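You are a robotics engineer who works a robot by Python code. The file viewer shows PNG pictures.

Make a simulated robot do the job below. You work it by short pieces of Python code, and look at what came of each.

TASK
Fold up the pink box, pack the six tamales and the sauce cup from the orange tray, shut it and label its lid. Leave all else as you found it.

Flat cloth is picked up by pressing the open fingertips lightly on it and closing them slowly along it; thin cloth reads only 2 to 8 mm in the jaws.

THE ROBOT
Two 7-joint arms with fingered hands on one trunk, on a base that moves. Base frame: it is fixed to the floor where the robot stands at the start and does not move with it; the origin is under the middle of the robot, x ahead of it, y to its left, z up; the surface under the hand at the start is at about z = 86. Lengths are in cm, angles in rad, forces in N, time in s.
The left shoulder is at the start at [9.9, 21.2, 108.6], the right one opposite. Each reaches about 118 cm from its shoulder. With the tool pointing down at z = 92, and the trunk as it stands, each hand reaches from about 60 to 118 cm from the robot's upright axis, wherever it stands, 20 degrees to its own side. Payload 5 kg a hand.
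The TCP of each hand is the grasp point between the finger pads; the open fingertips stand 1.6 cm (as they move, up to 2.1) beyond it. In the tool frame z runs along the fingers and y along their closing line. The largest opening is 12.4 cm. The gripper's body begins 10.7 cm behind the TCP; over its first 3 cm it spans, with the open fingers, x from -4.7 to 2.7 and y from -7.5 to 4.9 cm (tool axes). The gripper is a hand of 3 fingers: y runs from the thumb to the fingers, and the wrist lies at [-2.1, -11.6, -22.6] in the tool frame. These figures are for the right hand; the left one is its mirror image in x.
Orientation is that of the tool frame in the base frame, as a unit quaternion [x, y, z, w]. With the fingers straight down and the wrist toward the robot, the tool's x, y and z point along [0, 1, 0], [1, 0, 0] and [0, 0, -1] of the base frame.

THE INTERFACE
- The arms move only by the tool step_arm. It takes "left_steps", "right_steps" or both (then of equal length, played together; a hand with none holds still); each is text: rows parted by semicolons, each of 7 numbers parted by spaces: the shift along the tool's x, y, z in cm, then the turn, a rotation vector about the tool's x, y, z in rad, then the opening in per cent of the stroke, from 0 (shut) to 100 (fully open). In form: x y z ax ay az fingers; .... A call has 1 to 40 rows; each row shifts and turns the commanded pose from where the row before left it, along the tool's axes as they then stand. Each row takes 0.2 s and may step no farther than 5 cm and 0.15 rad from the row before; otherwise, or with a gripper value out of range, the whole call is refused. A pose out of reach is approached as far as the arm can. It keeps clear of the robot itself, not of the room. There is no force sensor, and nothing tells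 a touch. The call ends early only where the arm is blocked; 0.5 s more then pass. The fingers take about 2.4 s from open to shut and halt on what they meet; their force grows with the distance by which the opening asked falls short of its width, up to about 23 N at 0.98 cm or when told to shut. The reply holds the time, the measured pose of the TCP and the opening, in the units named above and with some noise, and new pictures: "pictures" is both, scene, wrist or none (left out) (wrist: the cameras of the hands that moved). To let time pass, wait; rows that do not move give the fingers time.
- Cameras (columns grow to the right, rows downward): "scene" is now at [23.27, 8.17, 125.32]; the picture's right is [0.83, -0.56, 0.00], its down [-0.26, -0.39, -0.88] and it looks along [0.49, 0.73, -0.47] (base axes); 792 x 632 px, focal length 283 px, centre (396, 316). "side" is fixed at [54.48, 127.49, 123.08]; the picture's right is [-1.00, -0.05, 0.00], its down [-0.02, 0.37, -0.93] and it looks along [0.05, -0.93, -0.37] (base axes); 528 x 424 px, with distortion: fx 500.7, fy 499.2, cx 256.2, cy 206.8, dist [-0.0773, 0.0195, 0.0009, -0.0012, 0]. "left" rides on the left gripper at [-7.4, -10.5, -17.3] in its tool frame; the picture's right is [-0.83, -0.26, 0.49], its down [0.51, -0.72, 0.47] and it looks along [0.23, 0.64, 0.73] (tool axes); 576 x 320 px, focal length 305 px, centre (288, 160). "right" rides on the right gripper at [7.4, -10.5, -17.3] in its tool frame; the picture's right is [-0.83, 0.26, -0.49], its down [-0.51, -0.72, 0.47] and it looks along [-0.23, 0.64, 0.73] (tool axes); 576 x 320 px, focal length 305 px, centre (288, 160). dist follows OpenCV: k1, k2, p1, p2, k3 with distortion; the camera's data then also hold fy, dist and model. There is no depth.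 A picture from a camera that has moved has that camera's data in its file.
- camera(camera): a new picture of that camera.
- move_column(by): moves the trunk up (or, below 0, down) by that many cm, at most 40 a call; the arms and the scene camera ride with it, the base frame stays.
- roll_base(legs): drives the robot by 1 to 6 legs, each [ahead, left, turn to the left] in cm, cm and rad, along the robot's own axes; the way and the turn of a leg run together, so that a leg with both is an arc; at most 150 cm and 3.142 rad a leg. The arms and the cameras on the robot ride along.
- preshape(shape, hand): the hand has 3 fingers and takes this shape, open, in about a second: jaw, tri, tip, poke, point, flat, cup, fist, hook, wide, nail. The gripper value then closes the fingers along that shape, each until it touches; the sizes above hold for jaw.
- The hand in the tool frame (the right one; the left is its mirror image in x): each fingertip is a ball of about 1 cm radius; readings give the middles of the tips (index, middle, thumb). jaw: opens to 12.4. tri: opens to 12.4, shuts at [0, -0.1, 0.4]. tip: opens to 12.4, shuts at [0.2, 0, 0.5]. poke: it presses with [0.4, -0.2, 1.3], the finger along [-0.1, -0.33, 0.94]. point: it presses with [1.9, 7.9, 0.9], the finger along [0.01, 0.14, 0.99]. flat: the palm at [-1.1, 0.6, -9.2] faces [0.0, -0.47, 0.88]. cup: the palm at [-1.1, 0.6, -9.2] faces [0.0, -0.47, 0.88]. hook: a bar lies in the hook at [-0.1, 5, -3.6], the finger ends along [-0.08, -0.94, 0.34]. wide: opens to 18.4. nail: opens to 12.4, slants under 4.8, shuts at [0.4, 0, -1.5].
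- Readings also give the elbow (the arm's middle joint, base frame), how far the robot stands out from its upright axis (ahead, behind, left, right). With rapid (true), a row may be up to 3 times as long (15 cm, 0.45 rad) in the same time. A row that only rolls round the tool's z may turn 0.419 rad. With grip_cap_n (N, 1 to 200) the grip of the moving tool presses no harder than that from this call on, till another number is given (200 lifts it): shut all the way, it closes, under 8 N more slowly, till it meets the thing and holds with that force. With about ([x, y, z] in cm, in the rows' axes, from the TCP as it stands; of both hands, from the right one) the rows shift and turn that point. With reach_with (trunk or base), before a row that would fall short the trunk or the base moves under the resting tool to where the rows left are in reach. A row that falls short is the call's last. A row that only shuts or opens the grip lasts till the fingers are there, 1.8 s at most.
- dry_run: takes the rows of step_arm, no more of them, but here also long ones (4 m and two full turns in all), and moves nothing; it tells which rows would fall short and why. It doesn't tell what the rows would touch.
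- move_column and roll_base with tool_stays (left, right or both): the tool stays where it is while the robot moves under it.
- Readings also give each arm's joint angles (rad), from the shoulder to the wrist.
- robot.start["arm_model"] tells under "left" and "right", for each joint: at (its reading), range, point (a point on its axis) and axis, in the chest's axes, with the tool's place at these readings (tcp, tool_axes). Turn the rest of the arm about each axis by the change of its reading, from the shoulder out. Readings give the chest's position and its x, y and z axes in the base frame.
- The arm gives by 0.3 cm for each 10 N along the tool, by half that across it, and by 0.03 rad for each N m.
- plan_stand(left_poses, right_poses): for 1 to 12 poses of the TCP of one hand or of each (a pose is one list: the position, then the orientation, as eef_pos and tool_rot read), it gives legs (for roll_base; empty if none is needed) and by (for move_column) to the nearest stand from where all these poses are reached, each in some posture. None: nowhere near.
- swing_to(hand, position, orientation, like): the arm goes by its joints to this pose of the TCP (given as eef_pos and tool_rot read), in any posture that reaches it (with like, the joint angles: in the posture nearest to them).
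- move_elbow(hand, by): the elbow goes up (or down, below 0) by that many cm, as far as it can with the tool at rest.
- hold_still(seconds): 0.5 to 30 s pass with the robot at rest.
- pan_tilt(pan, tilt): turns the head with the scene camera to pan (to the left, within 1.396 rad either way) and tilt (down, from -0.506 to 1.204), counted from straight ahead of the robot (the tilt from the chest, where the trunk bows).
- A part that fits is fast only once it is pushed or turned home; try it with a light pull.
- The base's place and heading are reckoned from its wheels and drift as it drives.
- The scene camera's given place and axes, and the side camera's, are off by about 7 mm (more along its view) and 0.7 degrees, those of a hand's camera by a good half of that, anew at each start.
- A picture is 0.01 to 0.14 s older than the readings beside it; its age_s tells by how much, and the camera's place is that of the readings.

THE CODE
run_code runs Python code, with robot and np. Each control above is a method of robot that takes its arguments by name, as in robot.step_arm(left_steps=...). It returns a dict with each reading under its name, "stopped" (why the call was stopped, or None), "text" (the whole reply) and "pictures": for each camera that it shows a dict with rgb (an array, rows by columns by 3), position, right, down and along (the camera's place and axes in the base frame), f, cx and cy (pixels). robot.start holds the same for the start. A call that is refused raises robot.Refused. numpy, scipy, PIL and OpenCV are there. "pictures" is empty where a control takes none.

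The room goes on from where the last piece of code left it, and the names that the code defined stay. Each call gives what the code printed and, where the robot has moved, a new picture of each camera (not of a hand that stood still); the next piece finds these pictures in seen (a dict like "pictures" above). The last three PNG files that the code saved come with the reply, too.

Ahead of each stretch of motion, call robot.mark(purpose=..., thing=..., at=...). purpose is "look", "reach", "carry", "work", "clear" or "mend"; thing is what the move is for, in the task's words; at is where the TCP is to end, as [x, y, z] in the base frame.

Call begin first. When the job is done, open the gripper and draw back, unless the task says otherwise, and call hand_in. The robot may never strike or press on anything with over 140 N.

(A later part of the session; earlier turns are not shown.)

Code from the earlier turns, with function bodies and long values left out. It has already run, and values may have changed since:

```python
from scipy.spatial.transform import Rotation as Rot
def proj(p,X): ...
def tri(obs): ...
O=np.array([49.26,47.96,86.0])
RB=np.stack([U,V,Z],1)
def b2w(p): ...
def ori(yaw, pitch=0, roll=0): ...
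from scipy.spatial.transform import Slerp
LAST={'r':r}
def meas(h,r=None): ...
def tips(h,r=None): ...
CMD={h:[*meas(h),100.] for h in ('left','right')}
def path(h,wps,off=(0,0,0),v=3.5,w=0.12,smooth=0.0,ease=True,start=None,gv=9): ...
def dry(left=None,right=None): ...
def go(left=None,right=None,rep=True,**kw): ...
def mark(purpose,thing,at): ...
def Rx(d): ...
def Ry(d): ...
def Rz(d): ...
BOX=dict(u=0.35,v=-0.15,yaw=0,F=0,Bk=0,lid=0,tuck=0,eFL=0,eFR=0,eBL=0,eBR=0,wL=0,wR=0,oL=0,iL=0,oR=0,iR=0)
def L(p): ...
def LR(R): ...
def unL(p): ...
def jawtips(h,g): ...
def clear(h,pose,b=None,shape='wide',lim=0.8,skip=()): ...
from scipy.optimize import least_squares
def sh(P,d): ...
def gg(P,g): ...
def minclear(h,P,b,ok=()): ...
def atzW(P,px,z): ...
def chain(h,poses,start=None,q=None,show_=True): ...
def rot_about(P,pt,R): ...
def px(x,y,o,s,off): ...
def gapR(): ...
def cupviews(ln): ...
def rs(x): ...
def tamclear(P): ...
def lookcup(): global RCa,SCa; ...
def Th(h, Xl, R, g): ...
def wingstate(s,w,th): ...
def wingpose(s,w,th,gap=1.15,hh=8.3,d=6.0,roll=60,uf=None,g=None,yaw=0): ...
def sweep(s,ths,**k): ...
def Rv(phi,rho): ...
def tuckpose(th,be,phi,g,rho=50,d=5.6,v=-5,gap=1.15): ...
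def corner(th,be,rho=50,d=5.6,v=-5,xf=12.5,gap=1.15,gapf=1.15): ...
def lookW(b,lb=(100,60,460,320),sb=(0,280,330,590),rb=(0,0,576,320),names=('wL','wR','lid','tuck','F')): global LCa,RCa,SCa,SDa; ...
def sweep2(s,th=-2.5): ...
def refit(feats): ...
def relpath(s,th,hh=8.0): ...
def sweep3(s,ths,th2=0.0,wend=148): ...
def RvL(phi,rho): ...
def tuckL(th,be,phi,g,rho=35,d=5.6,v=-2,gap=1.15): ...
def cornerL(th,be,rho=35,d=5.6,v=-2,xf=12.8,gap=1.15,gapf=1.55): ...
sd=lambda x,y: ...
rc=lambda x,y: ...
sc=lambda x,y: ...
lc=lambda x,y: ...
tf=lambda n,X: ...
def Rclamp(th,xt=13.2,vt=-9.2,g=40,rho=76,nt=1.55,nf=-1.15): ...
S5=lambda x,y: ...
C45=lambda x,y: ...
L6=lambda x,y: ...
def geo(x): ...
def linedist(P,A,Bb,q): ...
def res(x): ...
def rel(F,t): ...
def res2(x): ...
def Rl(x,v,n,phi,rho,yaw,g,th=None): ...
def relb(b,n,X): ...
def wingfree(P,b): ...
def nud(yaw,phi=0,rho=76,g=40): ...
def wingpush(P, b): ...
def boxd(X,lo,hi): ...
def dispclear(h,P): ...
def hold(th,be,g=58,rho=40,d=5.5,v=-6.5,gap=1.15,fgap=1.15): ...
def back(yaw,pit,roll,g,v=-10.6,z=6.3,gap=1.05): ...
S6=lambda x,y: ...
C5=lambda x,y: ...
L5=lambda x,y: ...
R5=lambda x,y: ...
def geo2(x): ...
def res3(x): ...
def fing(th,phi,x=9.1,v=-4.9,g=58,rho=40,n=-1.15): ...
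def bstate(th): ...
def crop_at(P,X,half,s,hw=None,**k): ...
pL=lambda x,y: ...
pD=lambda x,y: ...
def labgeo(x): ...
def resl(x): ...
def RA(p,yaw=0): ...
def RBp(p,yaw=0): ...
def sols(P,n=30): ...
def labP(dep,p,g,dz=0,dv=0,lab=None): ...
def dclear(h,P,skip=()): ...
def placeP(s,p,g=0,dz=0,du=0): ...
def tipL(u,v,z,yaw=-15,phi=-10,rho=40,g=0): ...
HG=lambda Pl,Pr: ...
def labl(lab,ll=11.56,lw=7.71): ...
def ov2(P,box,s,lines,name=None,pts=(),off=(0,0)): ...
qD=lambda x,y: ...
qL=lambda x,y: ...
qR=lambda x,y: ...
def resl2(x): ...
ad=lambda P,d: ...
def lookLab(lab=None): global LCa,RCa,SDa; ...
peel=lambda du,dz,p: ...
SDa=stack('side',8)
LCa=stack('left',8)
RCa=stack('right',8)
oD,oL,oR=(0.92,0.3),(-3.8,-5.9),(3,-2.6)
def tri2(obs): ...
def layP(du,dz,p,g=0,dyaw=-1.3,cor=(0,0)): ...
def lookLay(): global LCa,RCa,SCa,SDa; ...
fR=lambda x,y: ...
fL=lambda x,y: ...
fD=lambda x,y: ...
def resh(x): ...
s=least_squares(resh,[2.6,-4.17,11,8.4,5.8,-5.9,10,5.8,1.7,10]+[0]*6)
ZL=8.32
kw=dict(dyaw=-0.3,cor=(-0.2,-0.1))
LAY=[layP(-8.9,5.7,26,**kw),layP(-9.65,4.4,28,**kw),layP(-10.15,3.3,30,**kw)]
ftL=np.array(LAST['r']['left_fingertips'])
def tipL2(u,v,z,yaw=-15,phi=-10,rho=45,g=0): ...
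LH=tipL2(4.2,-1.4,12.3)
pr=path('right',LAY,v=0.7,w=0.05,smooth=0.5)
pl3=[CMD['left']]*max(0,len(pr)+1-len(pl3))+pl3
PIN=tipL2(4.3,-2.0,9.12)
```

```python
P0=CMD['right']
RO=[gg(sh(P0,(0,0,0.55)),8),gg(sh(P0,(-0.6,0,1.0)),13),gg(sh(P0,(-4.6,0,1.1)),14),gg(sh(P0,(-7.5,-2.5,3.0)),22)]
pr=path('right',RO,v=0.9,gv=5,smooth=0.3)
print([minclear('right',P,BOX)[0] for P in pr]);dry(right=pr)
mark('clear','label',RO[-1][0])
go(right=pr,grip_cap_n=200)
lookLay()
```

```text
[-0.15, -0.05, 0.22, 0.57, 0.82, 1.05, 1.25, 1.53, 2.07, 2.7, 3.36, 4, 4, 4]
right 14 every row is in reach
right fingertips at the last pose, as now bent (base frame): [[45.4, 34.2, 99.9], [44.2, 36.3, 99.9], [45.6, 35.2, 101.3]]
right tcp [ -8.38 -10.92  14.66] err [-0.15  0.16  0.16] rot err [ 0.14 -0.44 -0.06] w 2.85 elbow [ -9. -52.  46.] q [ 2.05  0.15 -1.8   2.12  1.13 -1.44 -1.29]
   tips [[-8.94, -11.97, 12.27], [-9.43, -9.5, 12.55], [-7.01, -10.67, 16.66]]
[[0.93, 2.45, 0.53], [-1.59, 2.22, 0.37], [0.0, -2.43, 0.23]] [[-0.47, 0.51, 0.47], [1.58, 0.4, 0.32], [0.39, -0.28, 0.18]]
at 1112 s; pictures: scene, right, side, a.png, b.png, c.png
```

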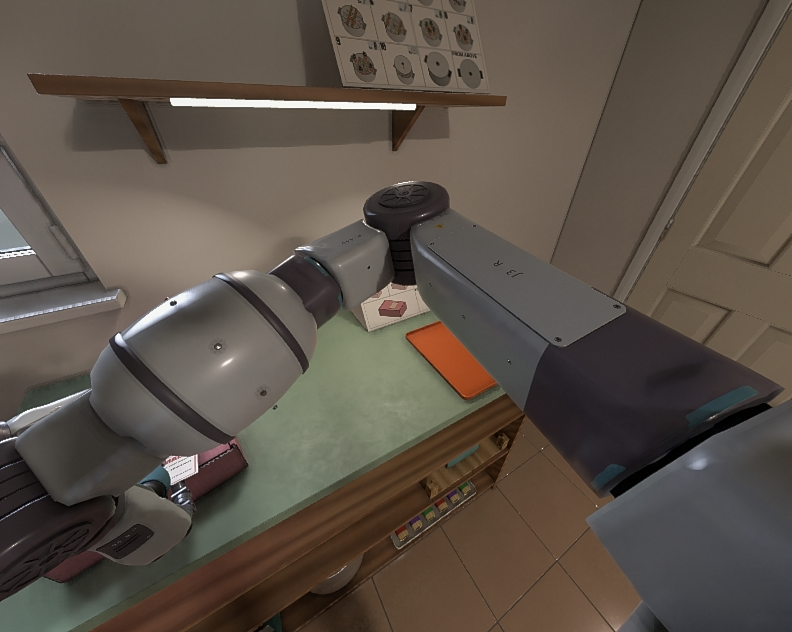

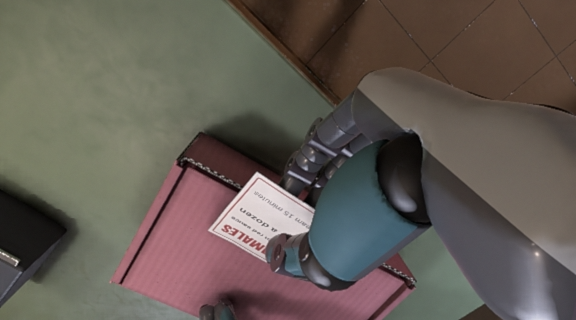

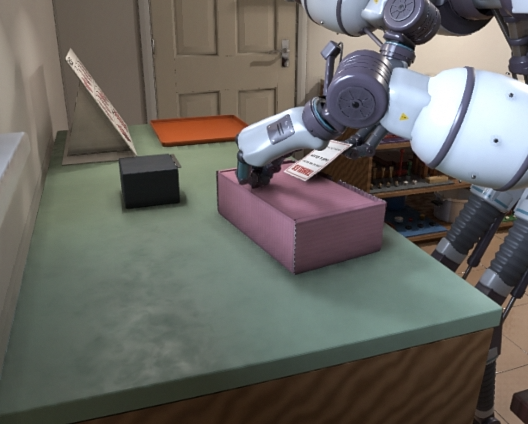

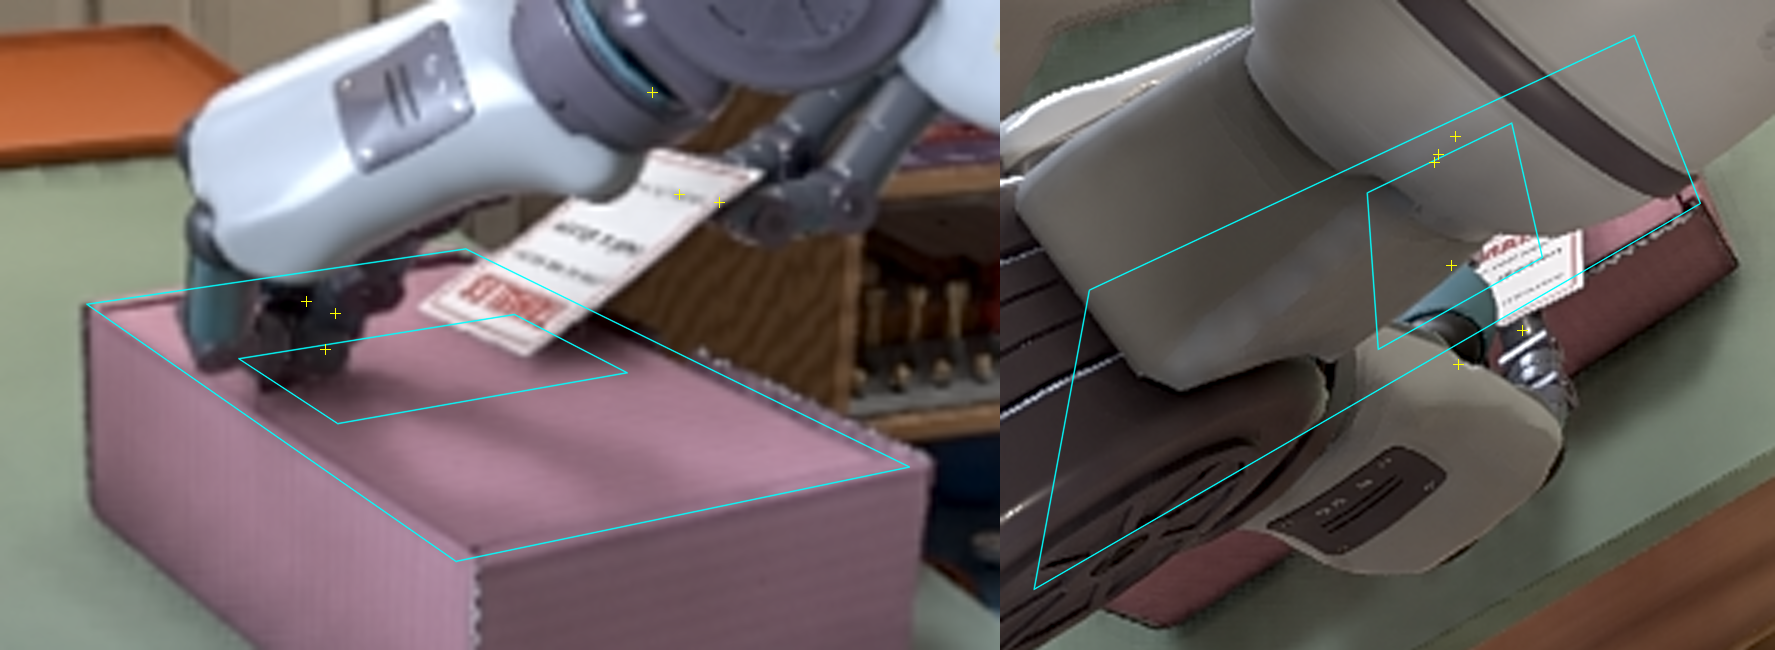

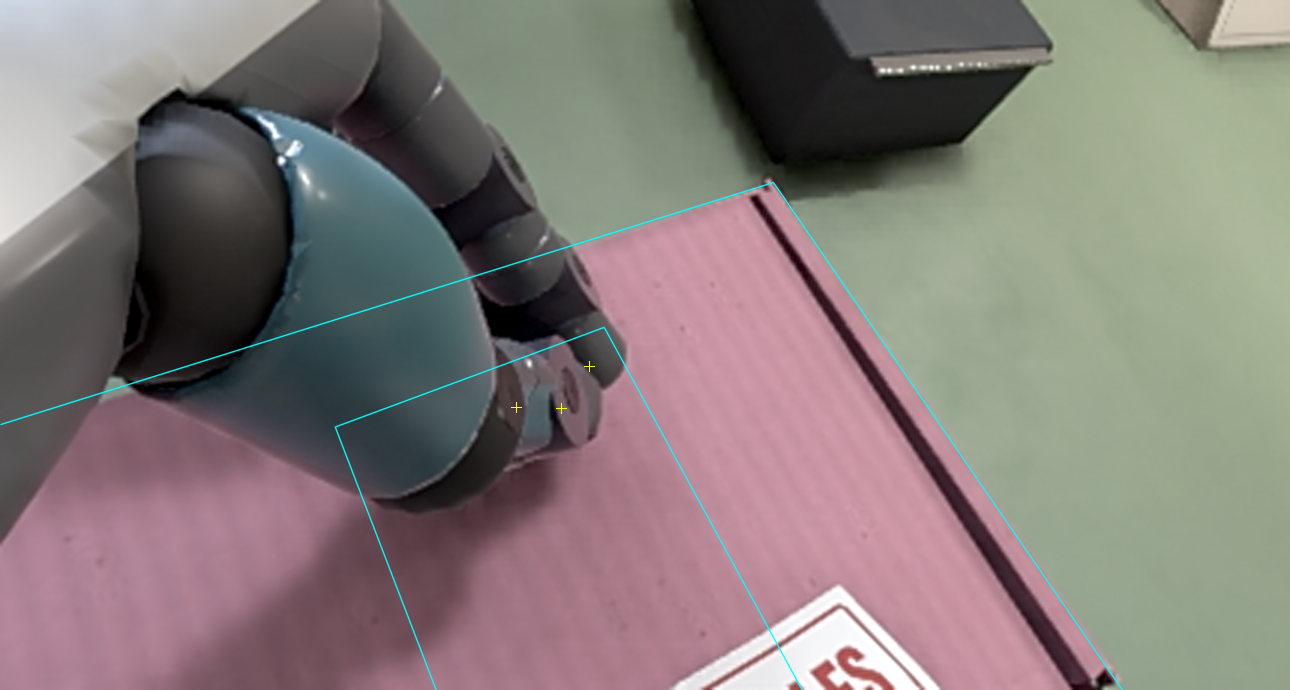

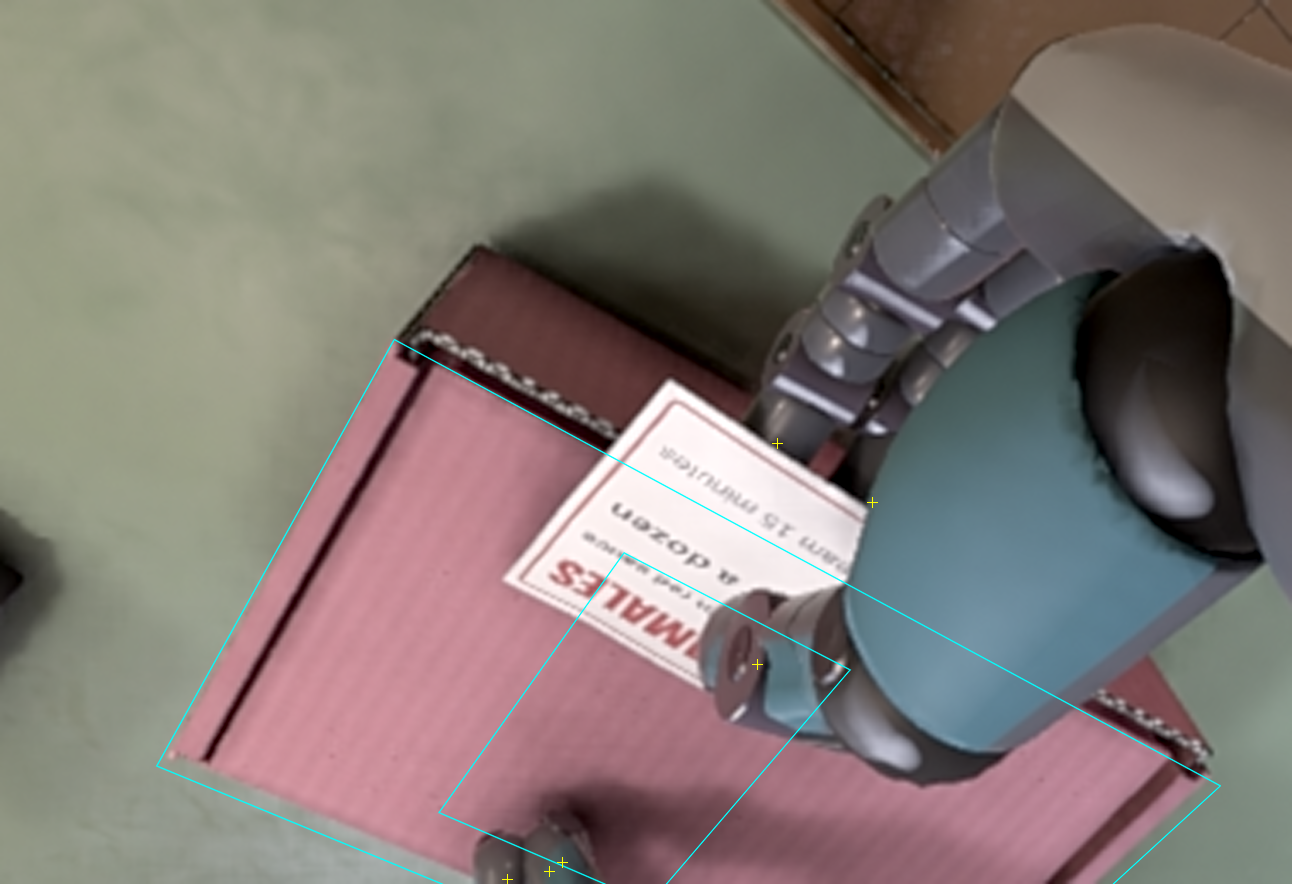

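```python
fS=lambda x,y:np.array(px(x-1000,y,(10,380),3.1,(0.3,-1.5)))
fD2=lambda x,y:np.array(px(x,y,(200,110),5,(3.5,-1.5)))
def labfr(x): return np.array(x[:3]),Rz(x[3])@Ry(x[4])@Rx(x[5])
def resm(x):
    o,Q=labfr(x);C=lambda a,b:L(o+Q@np.array([a,b,0]));ll,lw=11.57,7.6;r=[]
    for X,q in ((C(0,-lw/2),(670,378)),(C(ll,-lw/2),(503,578))): r+=list(proj(RCa,b2w(X))-fR(*q))
    r.append(linedist(RCa,C(0,-3),C(0,3),fR(868,515)));r.append(linedist(RCa,C(ll,-3),C(ll,3),fR(700,688)))
    for X,q in ((C(0,lw/2),(765,174)),(C(0,-lw/2),(650,149)),(C(ll,lw/2),(527,357)),(C(ll,-lw/2),(420,310))): r+=list(proj(SDa,b2w(X))+x[6:8]-fD2(*q))
    r+=list(0.5*(proj(LCa,b2w(C(ll,-lw/2)))+x[8:10]-fL(840,586)));r.append(0.5*linedist(LCa,C(ll,-3),C(ll,3),fL(672,689)-x[8:10]));r.append(0.5*linedist(LCa,C(ll,-lw/2),C(ll-3,-lw/2),fL(938,689)-x[8:10]))
    return np.r_[r,0.3*x[6:8],0.1*x[8:10]]
s=least_squares(resm,[-12.5,-4.5,13.5,0,26,0,0,0,0,0]);print(s.x.round(2));print(s.fun.round(1))
o,Q=labfr(s.x);print('far',(o+Q@np.array([11.57,0,0])).round(2));print([((unL(t)-o)@Q).round(2) for t in tips('right')])
ov2(RCa,(190,140,350,290),7,[],name='c.png',pts=[unL(t) for t in tips('right')],off=oR);ov2(SDa,(270,125,390,195),10,[],name='a.png');
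```

```text
[-13.15  -4.63  13.48   1.05  27.29   5.2    0.89   0.49   1.14  -4.32]
[-0.6  1.   0.4 -0.7  1.2 -0.8 -0.1  0.4  0.1 -0.4 -0.6 -0.5  0.6  0.5 -0.1  0.3 -0.1  0.1  0.3  0.1  0.1 -0.4]
far [-2.87 -4.45  8.18]
[array([ 0.84, -0.91, -0.86]), array([ 0.74,  1.62, -0.82]), array([0.75, 0.4 , 3.94])]
at 1112 s; pictures: c.png, a.png
```

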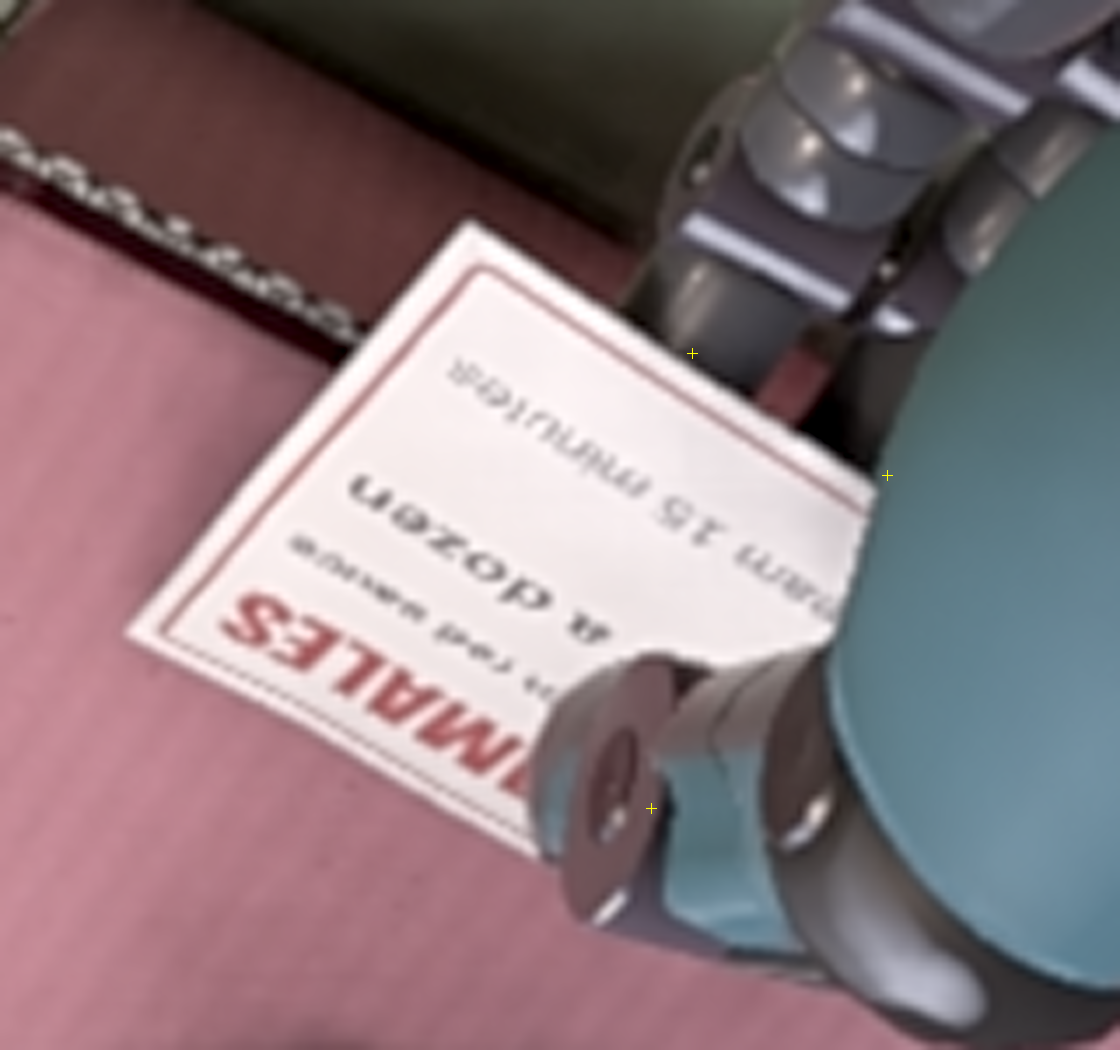

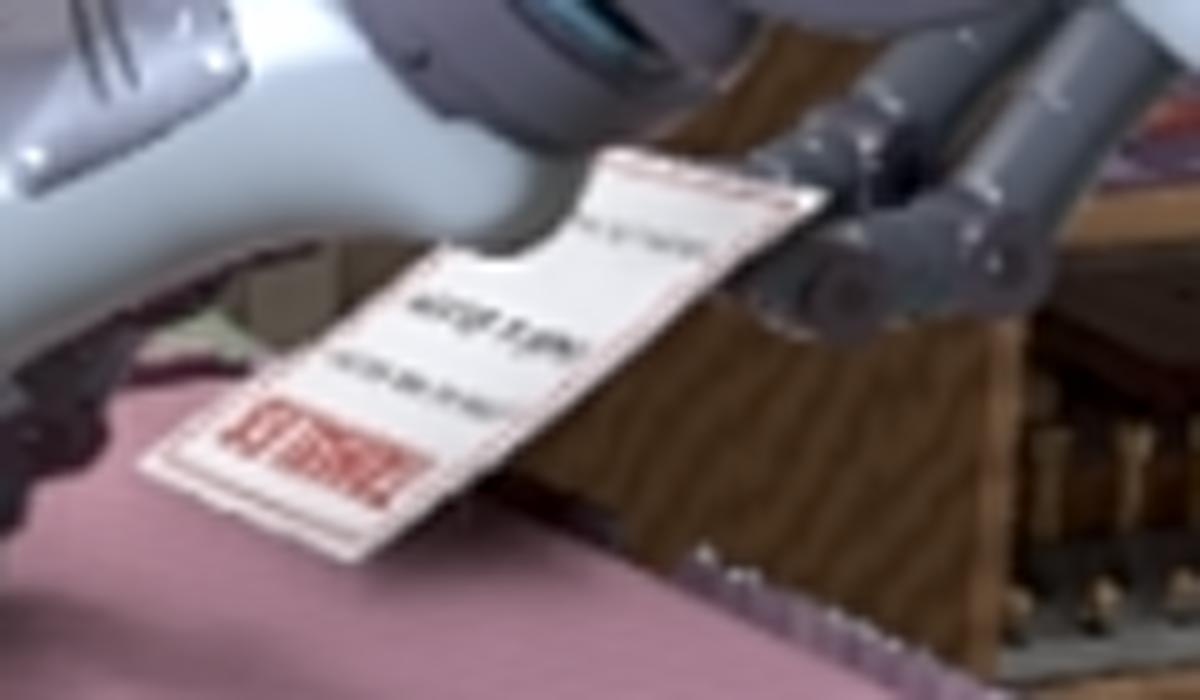

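```python
ftR=np.array(LAST['r']['right_fingertips']);eR=meas('right')[0]-CMD['right'][0]
def fingR(u,h,p,g=22,v=-2.1,dyaw=-0.8):
    # u,h: place of the label's contact on the index tip (h above the lid)
    R=LR(RBp(p,dyaw));sl_=np.radians(p-3);c=np.array([u,v-0.91,ZL+h])-0.9*np.array([np.sin(sl_),0,np.cos(sl_)])
    return [L(c)-R@ftR[0]-eR,R,g]
for p in (30,36,42,48):
    print(p,[(h,minclear('right',ad(fingR(-4.3,h,p),eR),dict(BOX,z=-0.25))) for h in (2.2,2.6,3.0,3.4)])
def pressL(u,z,g=15,v=-2.1,yaw=-88,roll=0,pit=1.4):
    R=LR(ori(yaw,pit,roll));t=jawtips('left',g);c=(t[:2].mean(0)+t[2])/2;return [L((u,v,z))-R@c,R,g]
for u in (3.9,2.0,0.3):
  for roll in (0,-12,12):
    P=pressL(u,9.5,roll=roll);print(u,roll,[unL(t).round(1).tolist() for t in P[0]+jawtips('left',15)@P[1].T],[HG(P,fingR(-4.3,h,p,g)) for h,p,g in ((3.0,36,22),(2.4,45,22),(2.4,45,10))],chain('left',[P])[0][:2],chain('left',[P])[0][3])
```

```text
30 [(2.2, (-0.23, 'f1-lid')), (2.6, (0.15, 'f0-F')), (3.0, (0.54, 'f0-F')), (3.4, (0.92, 'f1-lid'))]
36 [(2.2, (0.18, 'f0-lid')), (2.6, (0.57, 'f1-lid')), (3.0, (0.97, 'f0-lid')), (3.4, (1.36, 'f1-lid'))]
42 [(2.2, (0.57, 'f0-lid')), (2.6, (0.97, 'f0-lid')), (3.0, (1.37, 'f0-lid')), (3.4, (1.77, 'f0-lid'))]
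48 [(2.2, (0.63, 'f0-lid')), (2.6, (1.03, 'f0-lid')), (3.0, (1.43, 'f0-lid')), (3.4, (1.83, 'f0-lid'))]
3.9 0 [[3.0, -4.1, 9.5], [5.3, -4.0, 9.5], [3.6, -0.1, 9.5]] [(3.92, 'palm/th1'), (3.41, 'palm/th0'), (4.02, 'f0/th2')] (np.float64(0.6), np.float64(0.0)) [[-5.0, 14.0, 28.0], [-31.0, 27.0, 19.0], [6.0, 7.0, 32.0]]
3.9 -12 [[3.0, -4.1, 9.7], [5.3, -4.0, 9.2], [3.7, -0.1, 9.5]] [(4.78, 'f0/th2'), (3.97, 'f0/th2'), (4.13, 'f0/th2')] (np.float64(0.45), np.float64(0.0)) [[-1.0, 14.0, 27.0], [-28.0, 25.0, 19.0], [11.0, 8.0, 31.0]]
3.9 12 [[3.0, -4.1, 9.3], [5.3, -4.0, 9.8], [3.7, -0.1, 9.5]] [(2.01, 'palm/th1'), (1.19, 'palm/th0'), (2.11, 'palm/th0')] (np.float64(0.64), np.float64(0.0)) [[-9.0, 14.0, 28.0], [-34.0, 30.0, 20.0], [1.0, 6.0, 32.0]]
2.0 0 [[1.1, -4.1, 9.5], [3.4, -4.0, 9.5], [1.7, -0.1, 9.5]] [(2.49, 'palm/th1'), (1.68, 'palm/th0'), (2.55, 'palm/th0')] (np.float64(0.61), np.float64(0.0)) [[-7.0, 14.0, 28.0], [-32.0, 28.0, 19.0], [4.0, 6.0, 32.0]]
2.0 -12 [[1.1, -4.1, 9.7], [3.4, -4.0, 9.2], [1.8, -0.1, 9.5]] [(3.46, 'f0/th2'), (2.66, 'f0/th2'), (2.7, 'f0/th2')] (np.float64(0.47), np.float64(0.0)) [[-3.0, 14.0, 27.0], [-30.0, 26.0, 19.0], [9.0, 7.0, 31.0]]
2.0 12 [[1.1, -4.1, 9.3], [3.4, -4.0, 9.8], [1.8, -0.1, 9.5]] [(0.41, 'palm/th0'), (-0.38, 'palm/th0'), (0.56, 'palm/th0')] (np.float64(0.58), np.float64(0.0)) [[-11.0, 14.0, 28.0], [-35.0, 30.0, 20.0], [-0.0, 5.0, 32.0]]
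0.3 0 [[-0.6, -4.1, 9.5], [1.7, -4.0, 9.5], [0.0, -0.1, 9.5]] [(1.12, 'palm/th0'), (0.28, 'palm/th0'), (1.15, 'palm/th0')] (np.float64(0.62), np.float64(0.0)) [[-8.0, 14.0, 28.0], [-33.0, 29.0, 19.0], [2.0, 6.0, 32.0]]
0.3 -12 [[-0.6, -4.1, 9.7], [1.7, -4.0, 9.2], [0.1, -0.1, 9.5]] [(2.23, 'f0/f0'), (1.86, 'f0/th2'), (1.76, 'f0/th2')] (np.float64(0.48), np.float64(0.0)) [[-4.0, 14.0, 27.0], [-31.0, 26.0, 18.0], [7.0, 7.0, 31.0]]
0.3 12 [[-0.6, -4.1, 9.3], [1.7, -4.0, 9.8], [0.1, -0.1, 9.5]] [(-1.02, 'palm/th0'), (-1.42, 'palm/th0'), (-0.67, 'palm/th0')] (np.float64(0.54), np.float64(0.0)) [[-12.0, 14.0, 28.0], [-36.0, 31.0, 20.0], [-2.0, 5.0, 32.0]]
at 1112 s; pictures: none, as the robot has not moved
```

```python
RB2=fingR(-4.3,2.9,33)
LH2=pressL(4.0,12.8)
sl=Slerp([0,1],Rot.from_matrix([CMD['left'][1],LH2[1]]))
pl4=path('left',[gg(sh(CMD['left'],(0,0,2.2)),4),[ (LH2[0]+CMD['left'][0])/2+np.array([0.3,0,2.0]),sl(0.5).as_matrix(),12],LH2],v=1.5,w=0.13,smooth=0.6)
pr=[CMD['right']]*3+path('right',[RB2],v=0.8,w=0.05)
n=max(len(pl4),len(pr));print(len(pl4),len(pr))
print([minclear('left',P,dict(BOX,z=-0.25))[0] for P in pl4]);print([minclear('right',P,dict(BOX,z=-0.1))[0] for P in pr])
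print([HG(pl4[min(i,len(pl4)-1)],pr[min(i,len(pr)-1)])[0] for i in range(n)]);dry(left=pl4,right=pr)
mark('mend','label',RB2[0])
go(left=pl4,right=pr)
lookLay()
```

```text
16 16
[0.07, 0.95, 1.78, 2.15, 2.43, 2.72, 3.02, 3.31, 3.51, 3.57, 3.57, 3.56, 3.54, 3.51, 3.48, 3.46]
[4, 4, 4, 4, 4, 3.53, 2.97, 2.48, 2.1, 1.76, 1.51, 1.27, 0.96, 0.65, 0.44, 0.33]
[11.1, 10.79, 10.65, 10.48, 10.08, 9.48, 8.9, 8.35, 7.81, 7.27, 6.72, 6.17, 5.47, 4.58, 3.98, 3.68]
left 16 every row is in reach
left fingertips at the last pose, as now bent (base frame): [[57.4, 44.2, 98.8], [59.1, 45.4, 99.0], [57.7, 45.4, 99.0]]
right 16 every row is in reach
right fingertips at the last pose, as now bent (base frame): [[50.5, 39.9, 96.5], [49.3, 42.1, 96.6], [52.2, 41.8, 100.6]]
left tcp [ 6.7  -5.59 13.26] err [-0.06 -0.04  0.01] rot err [-0.03  0.04 -0.21] w 1.96 elbow [-30.  27.  20.] q [ 1.18  0.81 -0.59  1.75  1.54 -1.45 -0.7 ]
   tips [[6.28, -7.62, 12.81], [8.7, -7.1, 12.79], [6.32, -3.66, 12.89]]
right tcp [-0.68 -7.01 12.7 ] err [-0.05  0.11  0.08] rot err [0.41 0.09 0.01] w 2.8 elbow [ -9. -50.  44.] q [ 2.01  0.11 -1.78  1.87  1.19 -1.37 -1.49]
   tips [[-1.28, -7.84, 10.52], [-1.85, -5.59, 10.65], [0.82, -6.75, 14.61]]
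[[0.73, 2.23, 0.56], [-1.59, 2.22, 0.37], [0.0, -2.43, 0.23]] [[-0.86, 1.87, 0.5], [1.62, 1.9, 0.52], [0.06, -1.98, 0.32]]
at 1115 s; pictures: scene, right, left, side, a.png, b.png, c.png
```

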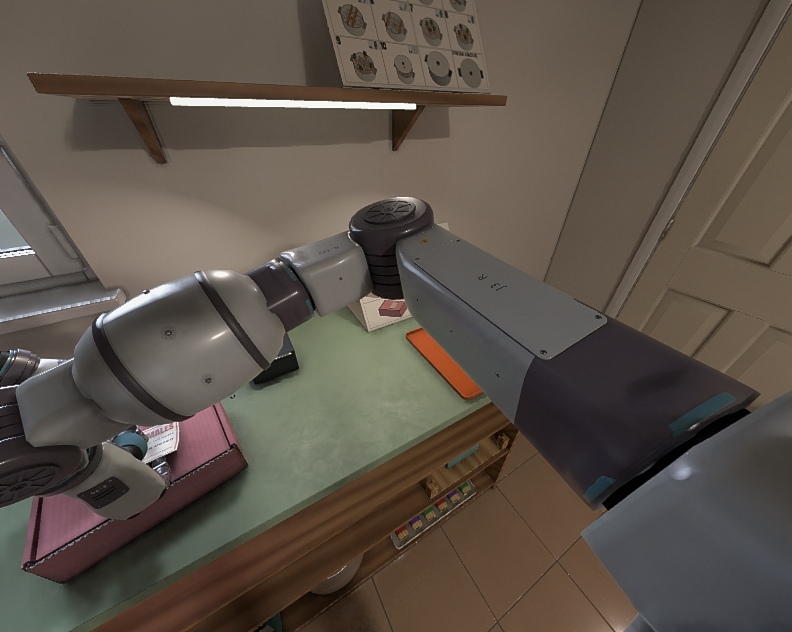

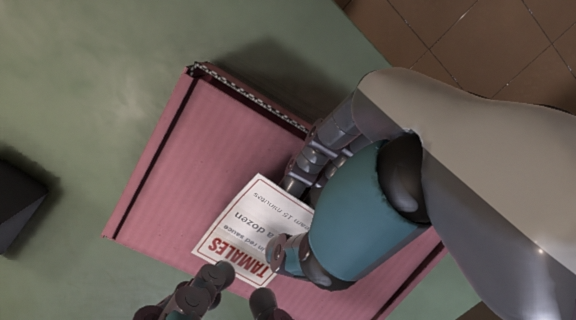

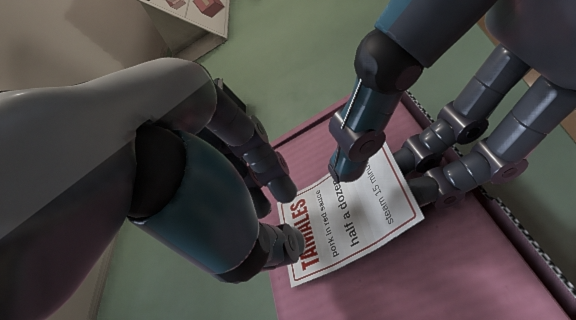

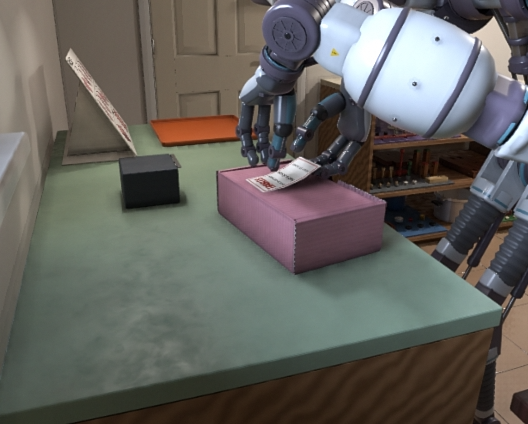

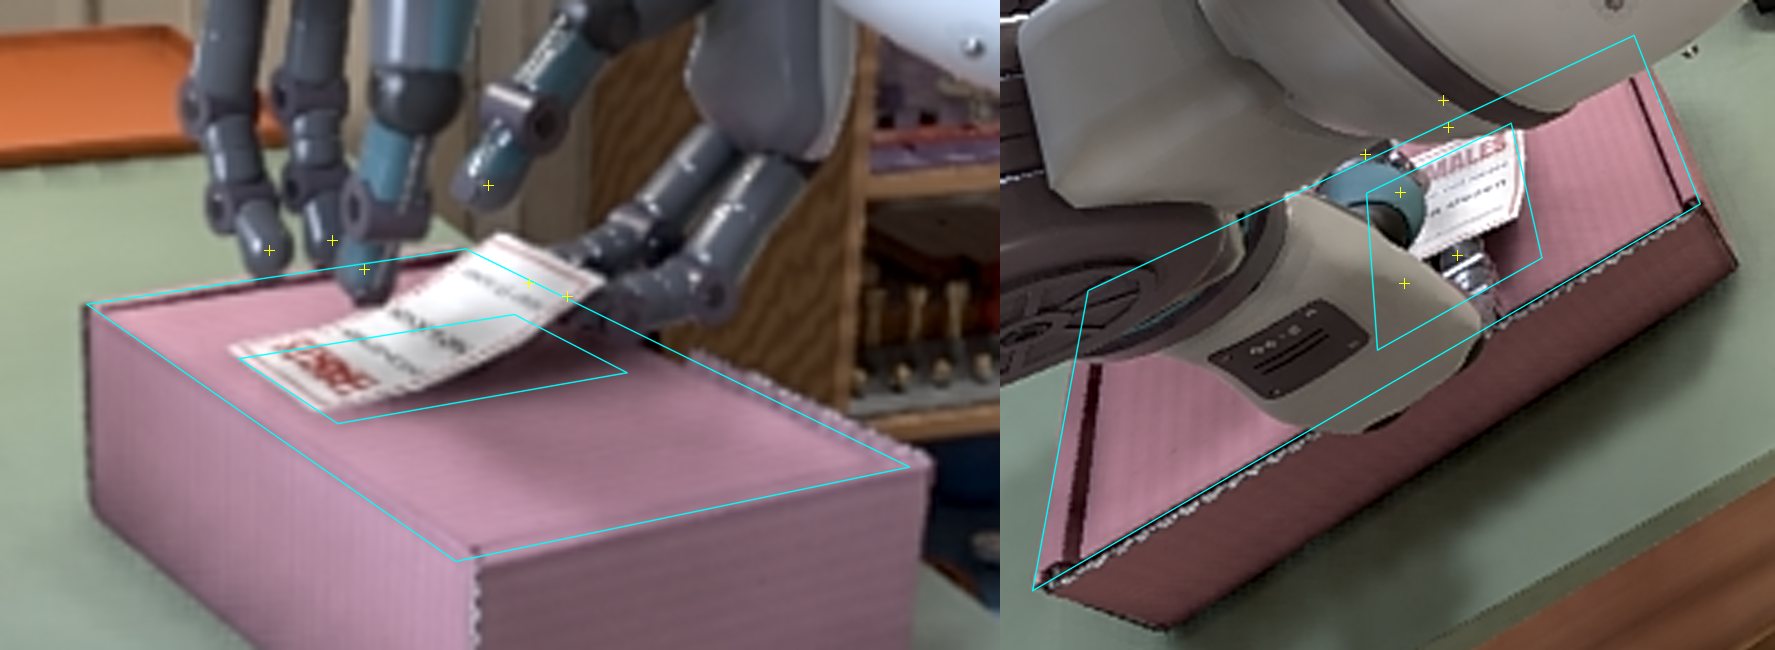

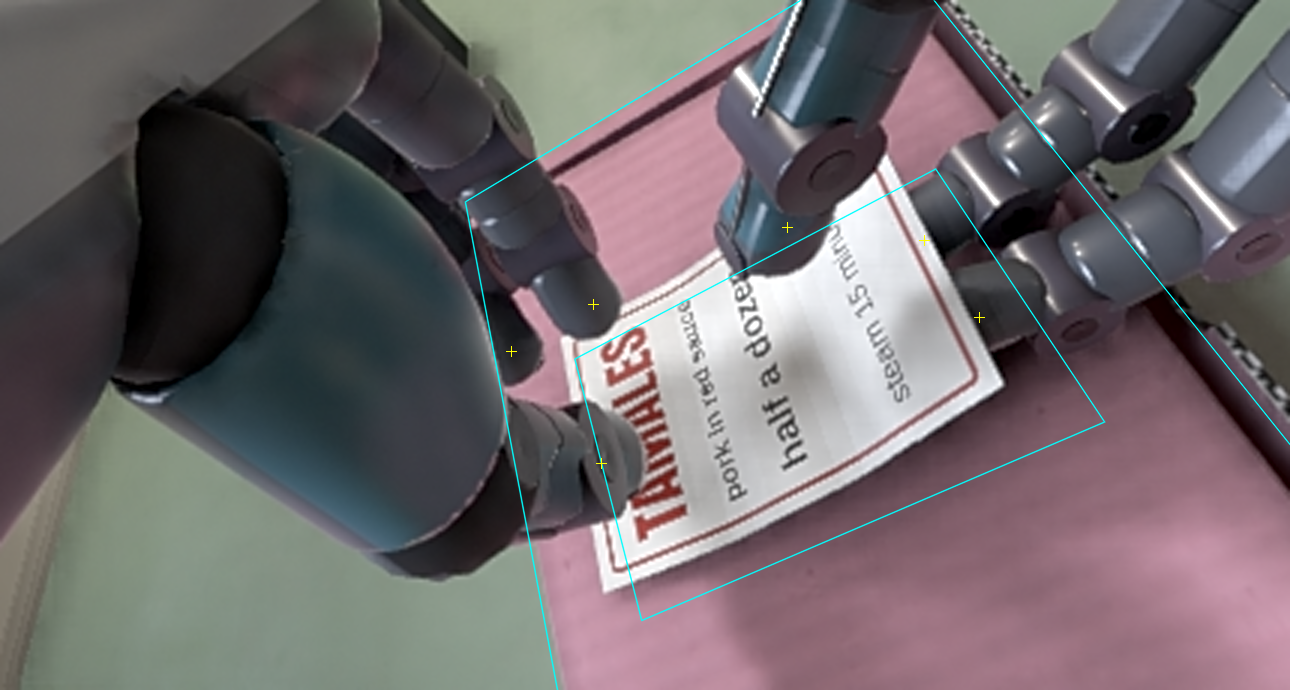

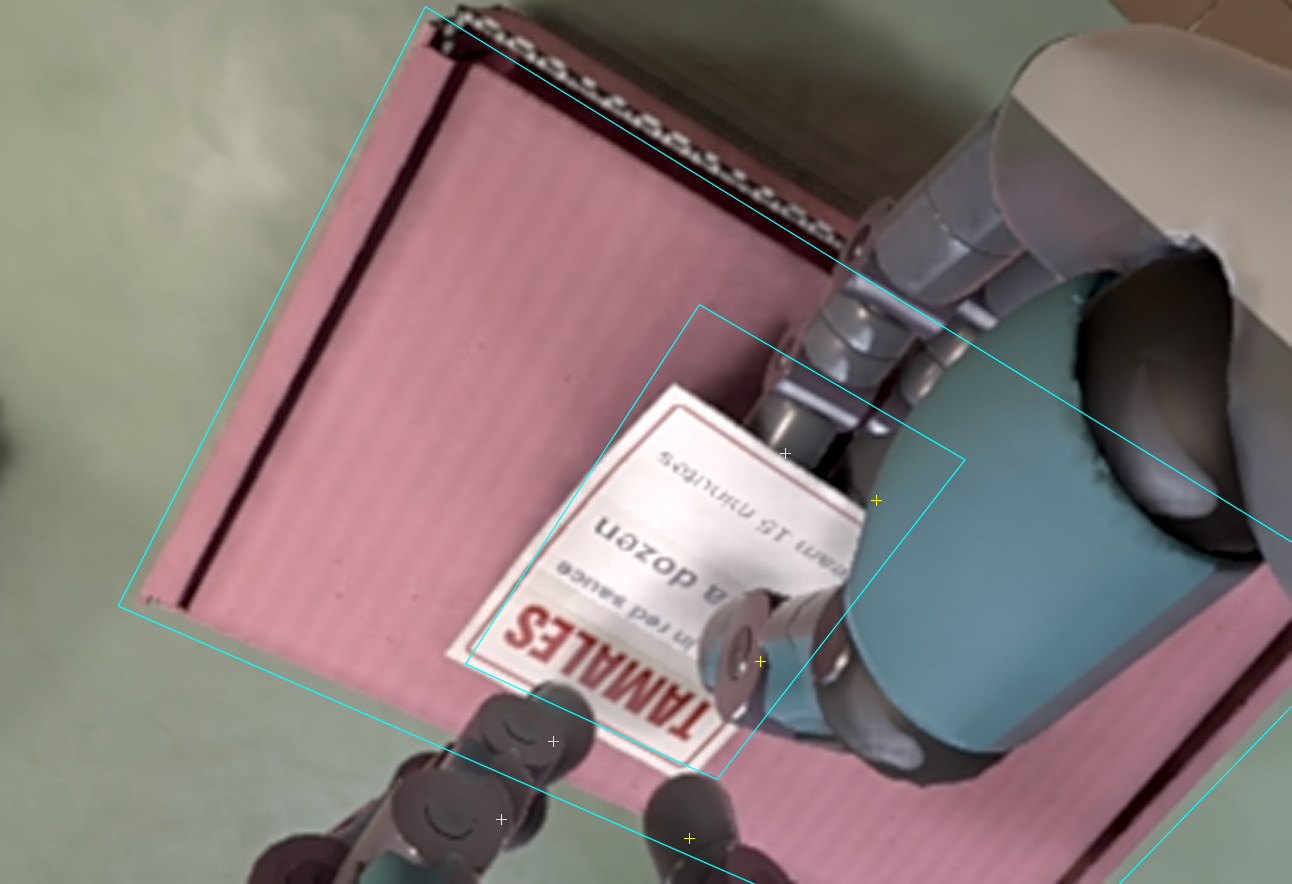

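```python
def tloc(obs):
    X,e=tri([(P,*q) for P,q in obs]);return unL((np.array(X)-O)@RB).round(2),np.round(e,2)
fD3=lambda x,y:np.array(px(x,y,(200,110),5,(4.3,-1.2)))
C_={'farR':[(RCa,fR(446,655)),(SDa,fD3(229,348)),(LCa,fL(561,335))],'farL':[(SDa,fD3(330,411)),(LCa,fL(604,592))],'nearR':[(RCa,fR(674,383)),(SDa,fD3(498,233))],'nearL':[(SDa,fD3(606,281)),(LCa,fL(1004,384))]}
for k,o_ in C_.items(): print(k,*tloc(o_))
def onlid(P,q,z=8.35): return unL(atzW(P,q,z)).round(2)
print('R',onlid(RCa,fR(446,655)),onlid(RCa,fR(672,776)),'boxBR',onlid(RCa,fR(140,599)),'lidBR',onlid(RCa,fR(192,611)),'lidFR',onlid(RCa,fR(470,64)),'back',onlid(RCa,fR(640,815)))
print('L',onlid(LCa,fL(561,335)),onlid(LCa,fL(604,592)),'back',onlid(LCa,fL(560,688)),onlid(LCa,fL(530,545)),'right',onlid(LCa,fL(560,175)),onlid(LCa,fL(760,57)))
print([unL(t).round(2) for t in tips('right')])
```

```text
farR [ 5.92 -6.6   8.33] [0.2  0.1  0.23]
farL [6.18 1.04 8.53] [0.34 0.34]
nearR [-4.92 -5.96 11.29] [0.07 0.07]
nearL [-4.49  1.47 11.59] [0.2 0.2]
R [ 5.77 -6.44  8.35] [6.27 0.58 8.35] boxBR [  8.04 -13.55   8.35] lidBR [  7.74 -12.35   8.35] lidFR [ -7.78 -12.65   8.35] back [7.9  0.52 8.35]
L [ 6.   -6.86  8.35] [6.58 0.73 8.35] back [8.34 2.43 8.35] [ 8.43 -1.22  8.35] right [  4.58 -12.75   8.35] [ -3.2  -12.75   8.35]
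[array([-4.51, -2.86, 10.52]), array([-4.64, -0.54, 10.65]), array([-2.24, -2.2 , 14.61])]
at 1115 s; pictures: none, as the robot has not moved
```

```python
RB3=sh(rot_about(CMD['right'],(-4.7,-2.25,11.45),Rz(3.7)@Ry(11)),(0,0.1,-0.45))
print(minclear('right',RB3,dict(BOX,z=-0.25)),[unL(t).round(2) for t in RB3[0]+np.array(LAST['r']['right_fingertips'])@RB3[1].T])
LH3=pressL(3.8,11.0,roll=-2)
print(HG(LH3,RB3),HG(pressL(1.1,9.5,roll=-6),RB3))
mark('mend','label',RB3[0])
pr=path('right',[RB3],v=0.5,w=0.05)
go(right=pr,left=[CMD['left']]*2+path('left',[LH3],v=0.6))
lookLay()
```

```text
(0.58, 'f1-lid') [array([-4.63, -2.9 ,  9.98]), array([-4.88, -0.59, 10.11]), array([-1.68, -2.01, 13.56])]
(3.44, 'f0/th2') (2.16, 'palm/th0')
left tcp [ 6.73 -5.54 11.37] err [ 0.15  0.04 -0.09] rot err [-0.05  0.07  0.01] w 1.96 elbow [-30.  27.  20.] q [ 1.17  0.8  -0.6   1.72  1.54 -1.45 -0.7 ]
   tips [[6.3, -7.57, 10.95], [8.72, -7.04, 10.84], [6.33, -3.61, 11.0]]
right tcp [-0.53 -6.79 12.08] err [-0.07  0.11  0.11] rot err [ 0.1  -0.28 -0.35] w 2.8 elbow [ -9. -50.  44.] q [ 2.01  0.11 -1.74  1.77  1.41 -1.38 -1.69]
   tips [[-1.53, -8.05, 10.09], [-2.13, -5.55, 10.22], [1.26, -6.36, 13.68]]
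[[0.98, 2.32, 0.46], [-1.59, 2.22, 0.37], [0.0, -2.43, 0.23]] [[-0.86, 1.87, 0.5], [1.62, 1.9, 0.52], [0.06, -1.98, 0.32]]
at 1117 s; pictures: scene, right, left, side, a.png, b.png, c.png
```

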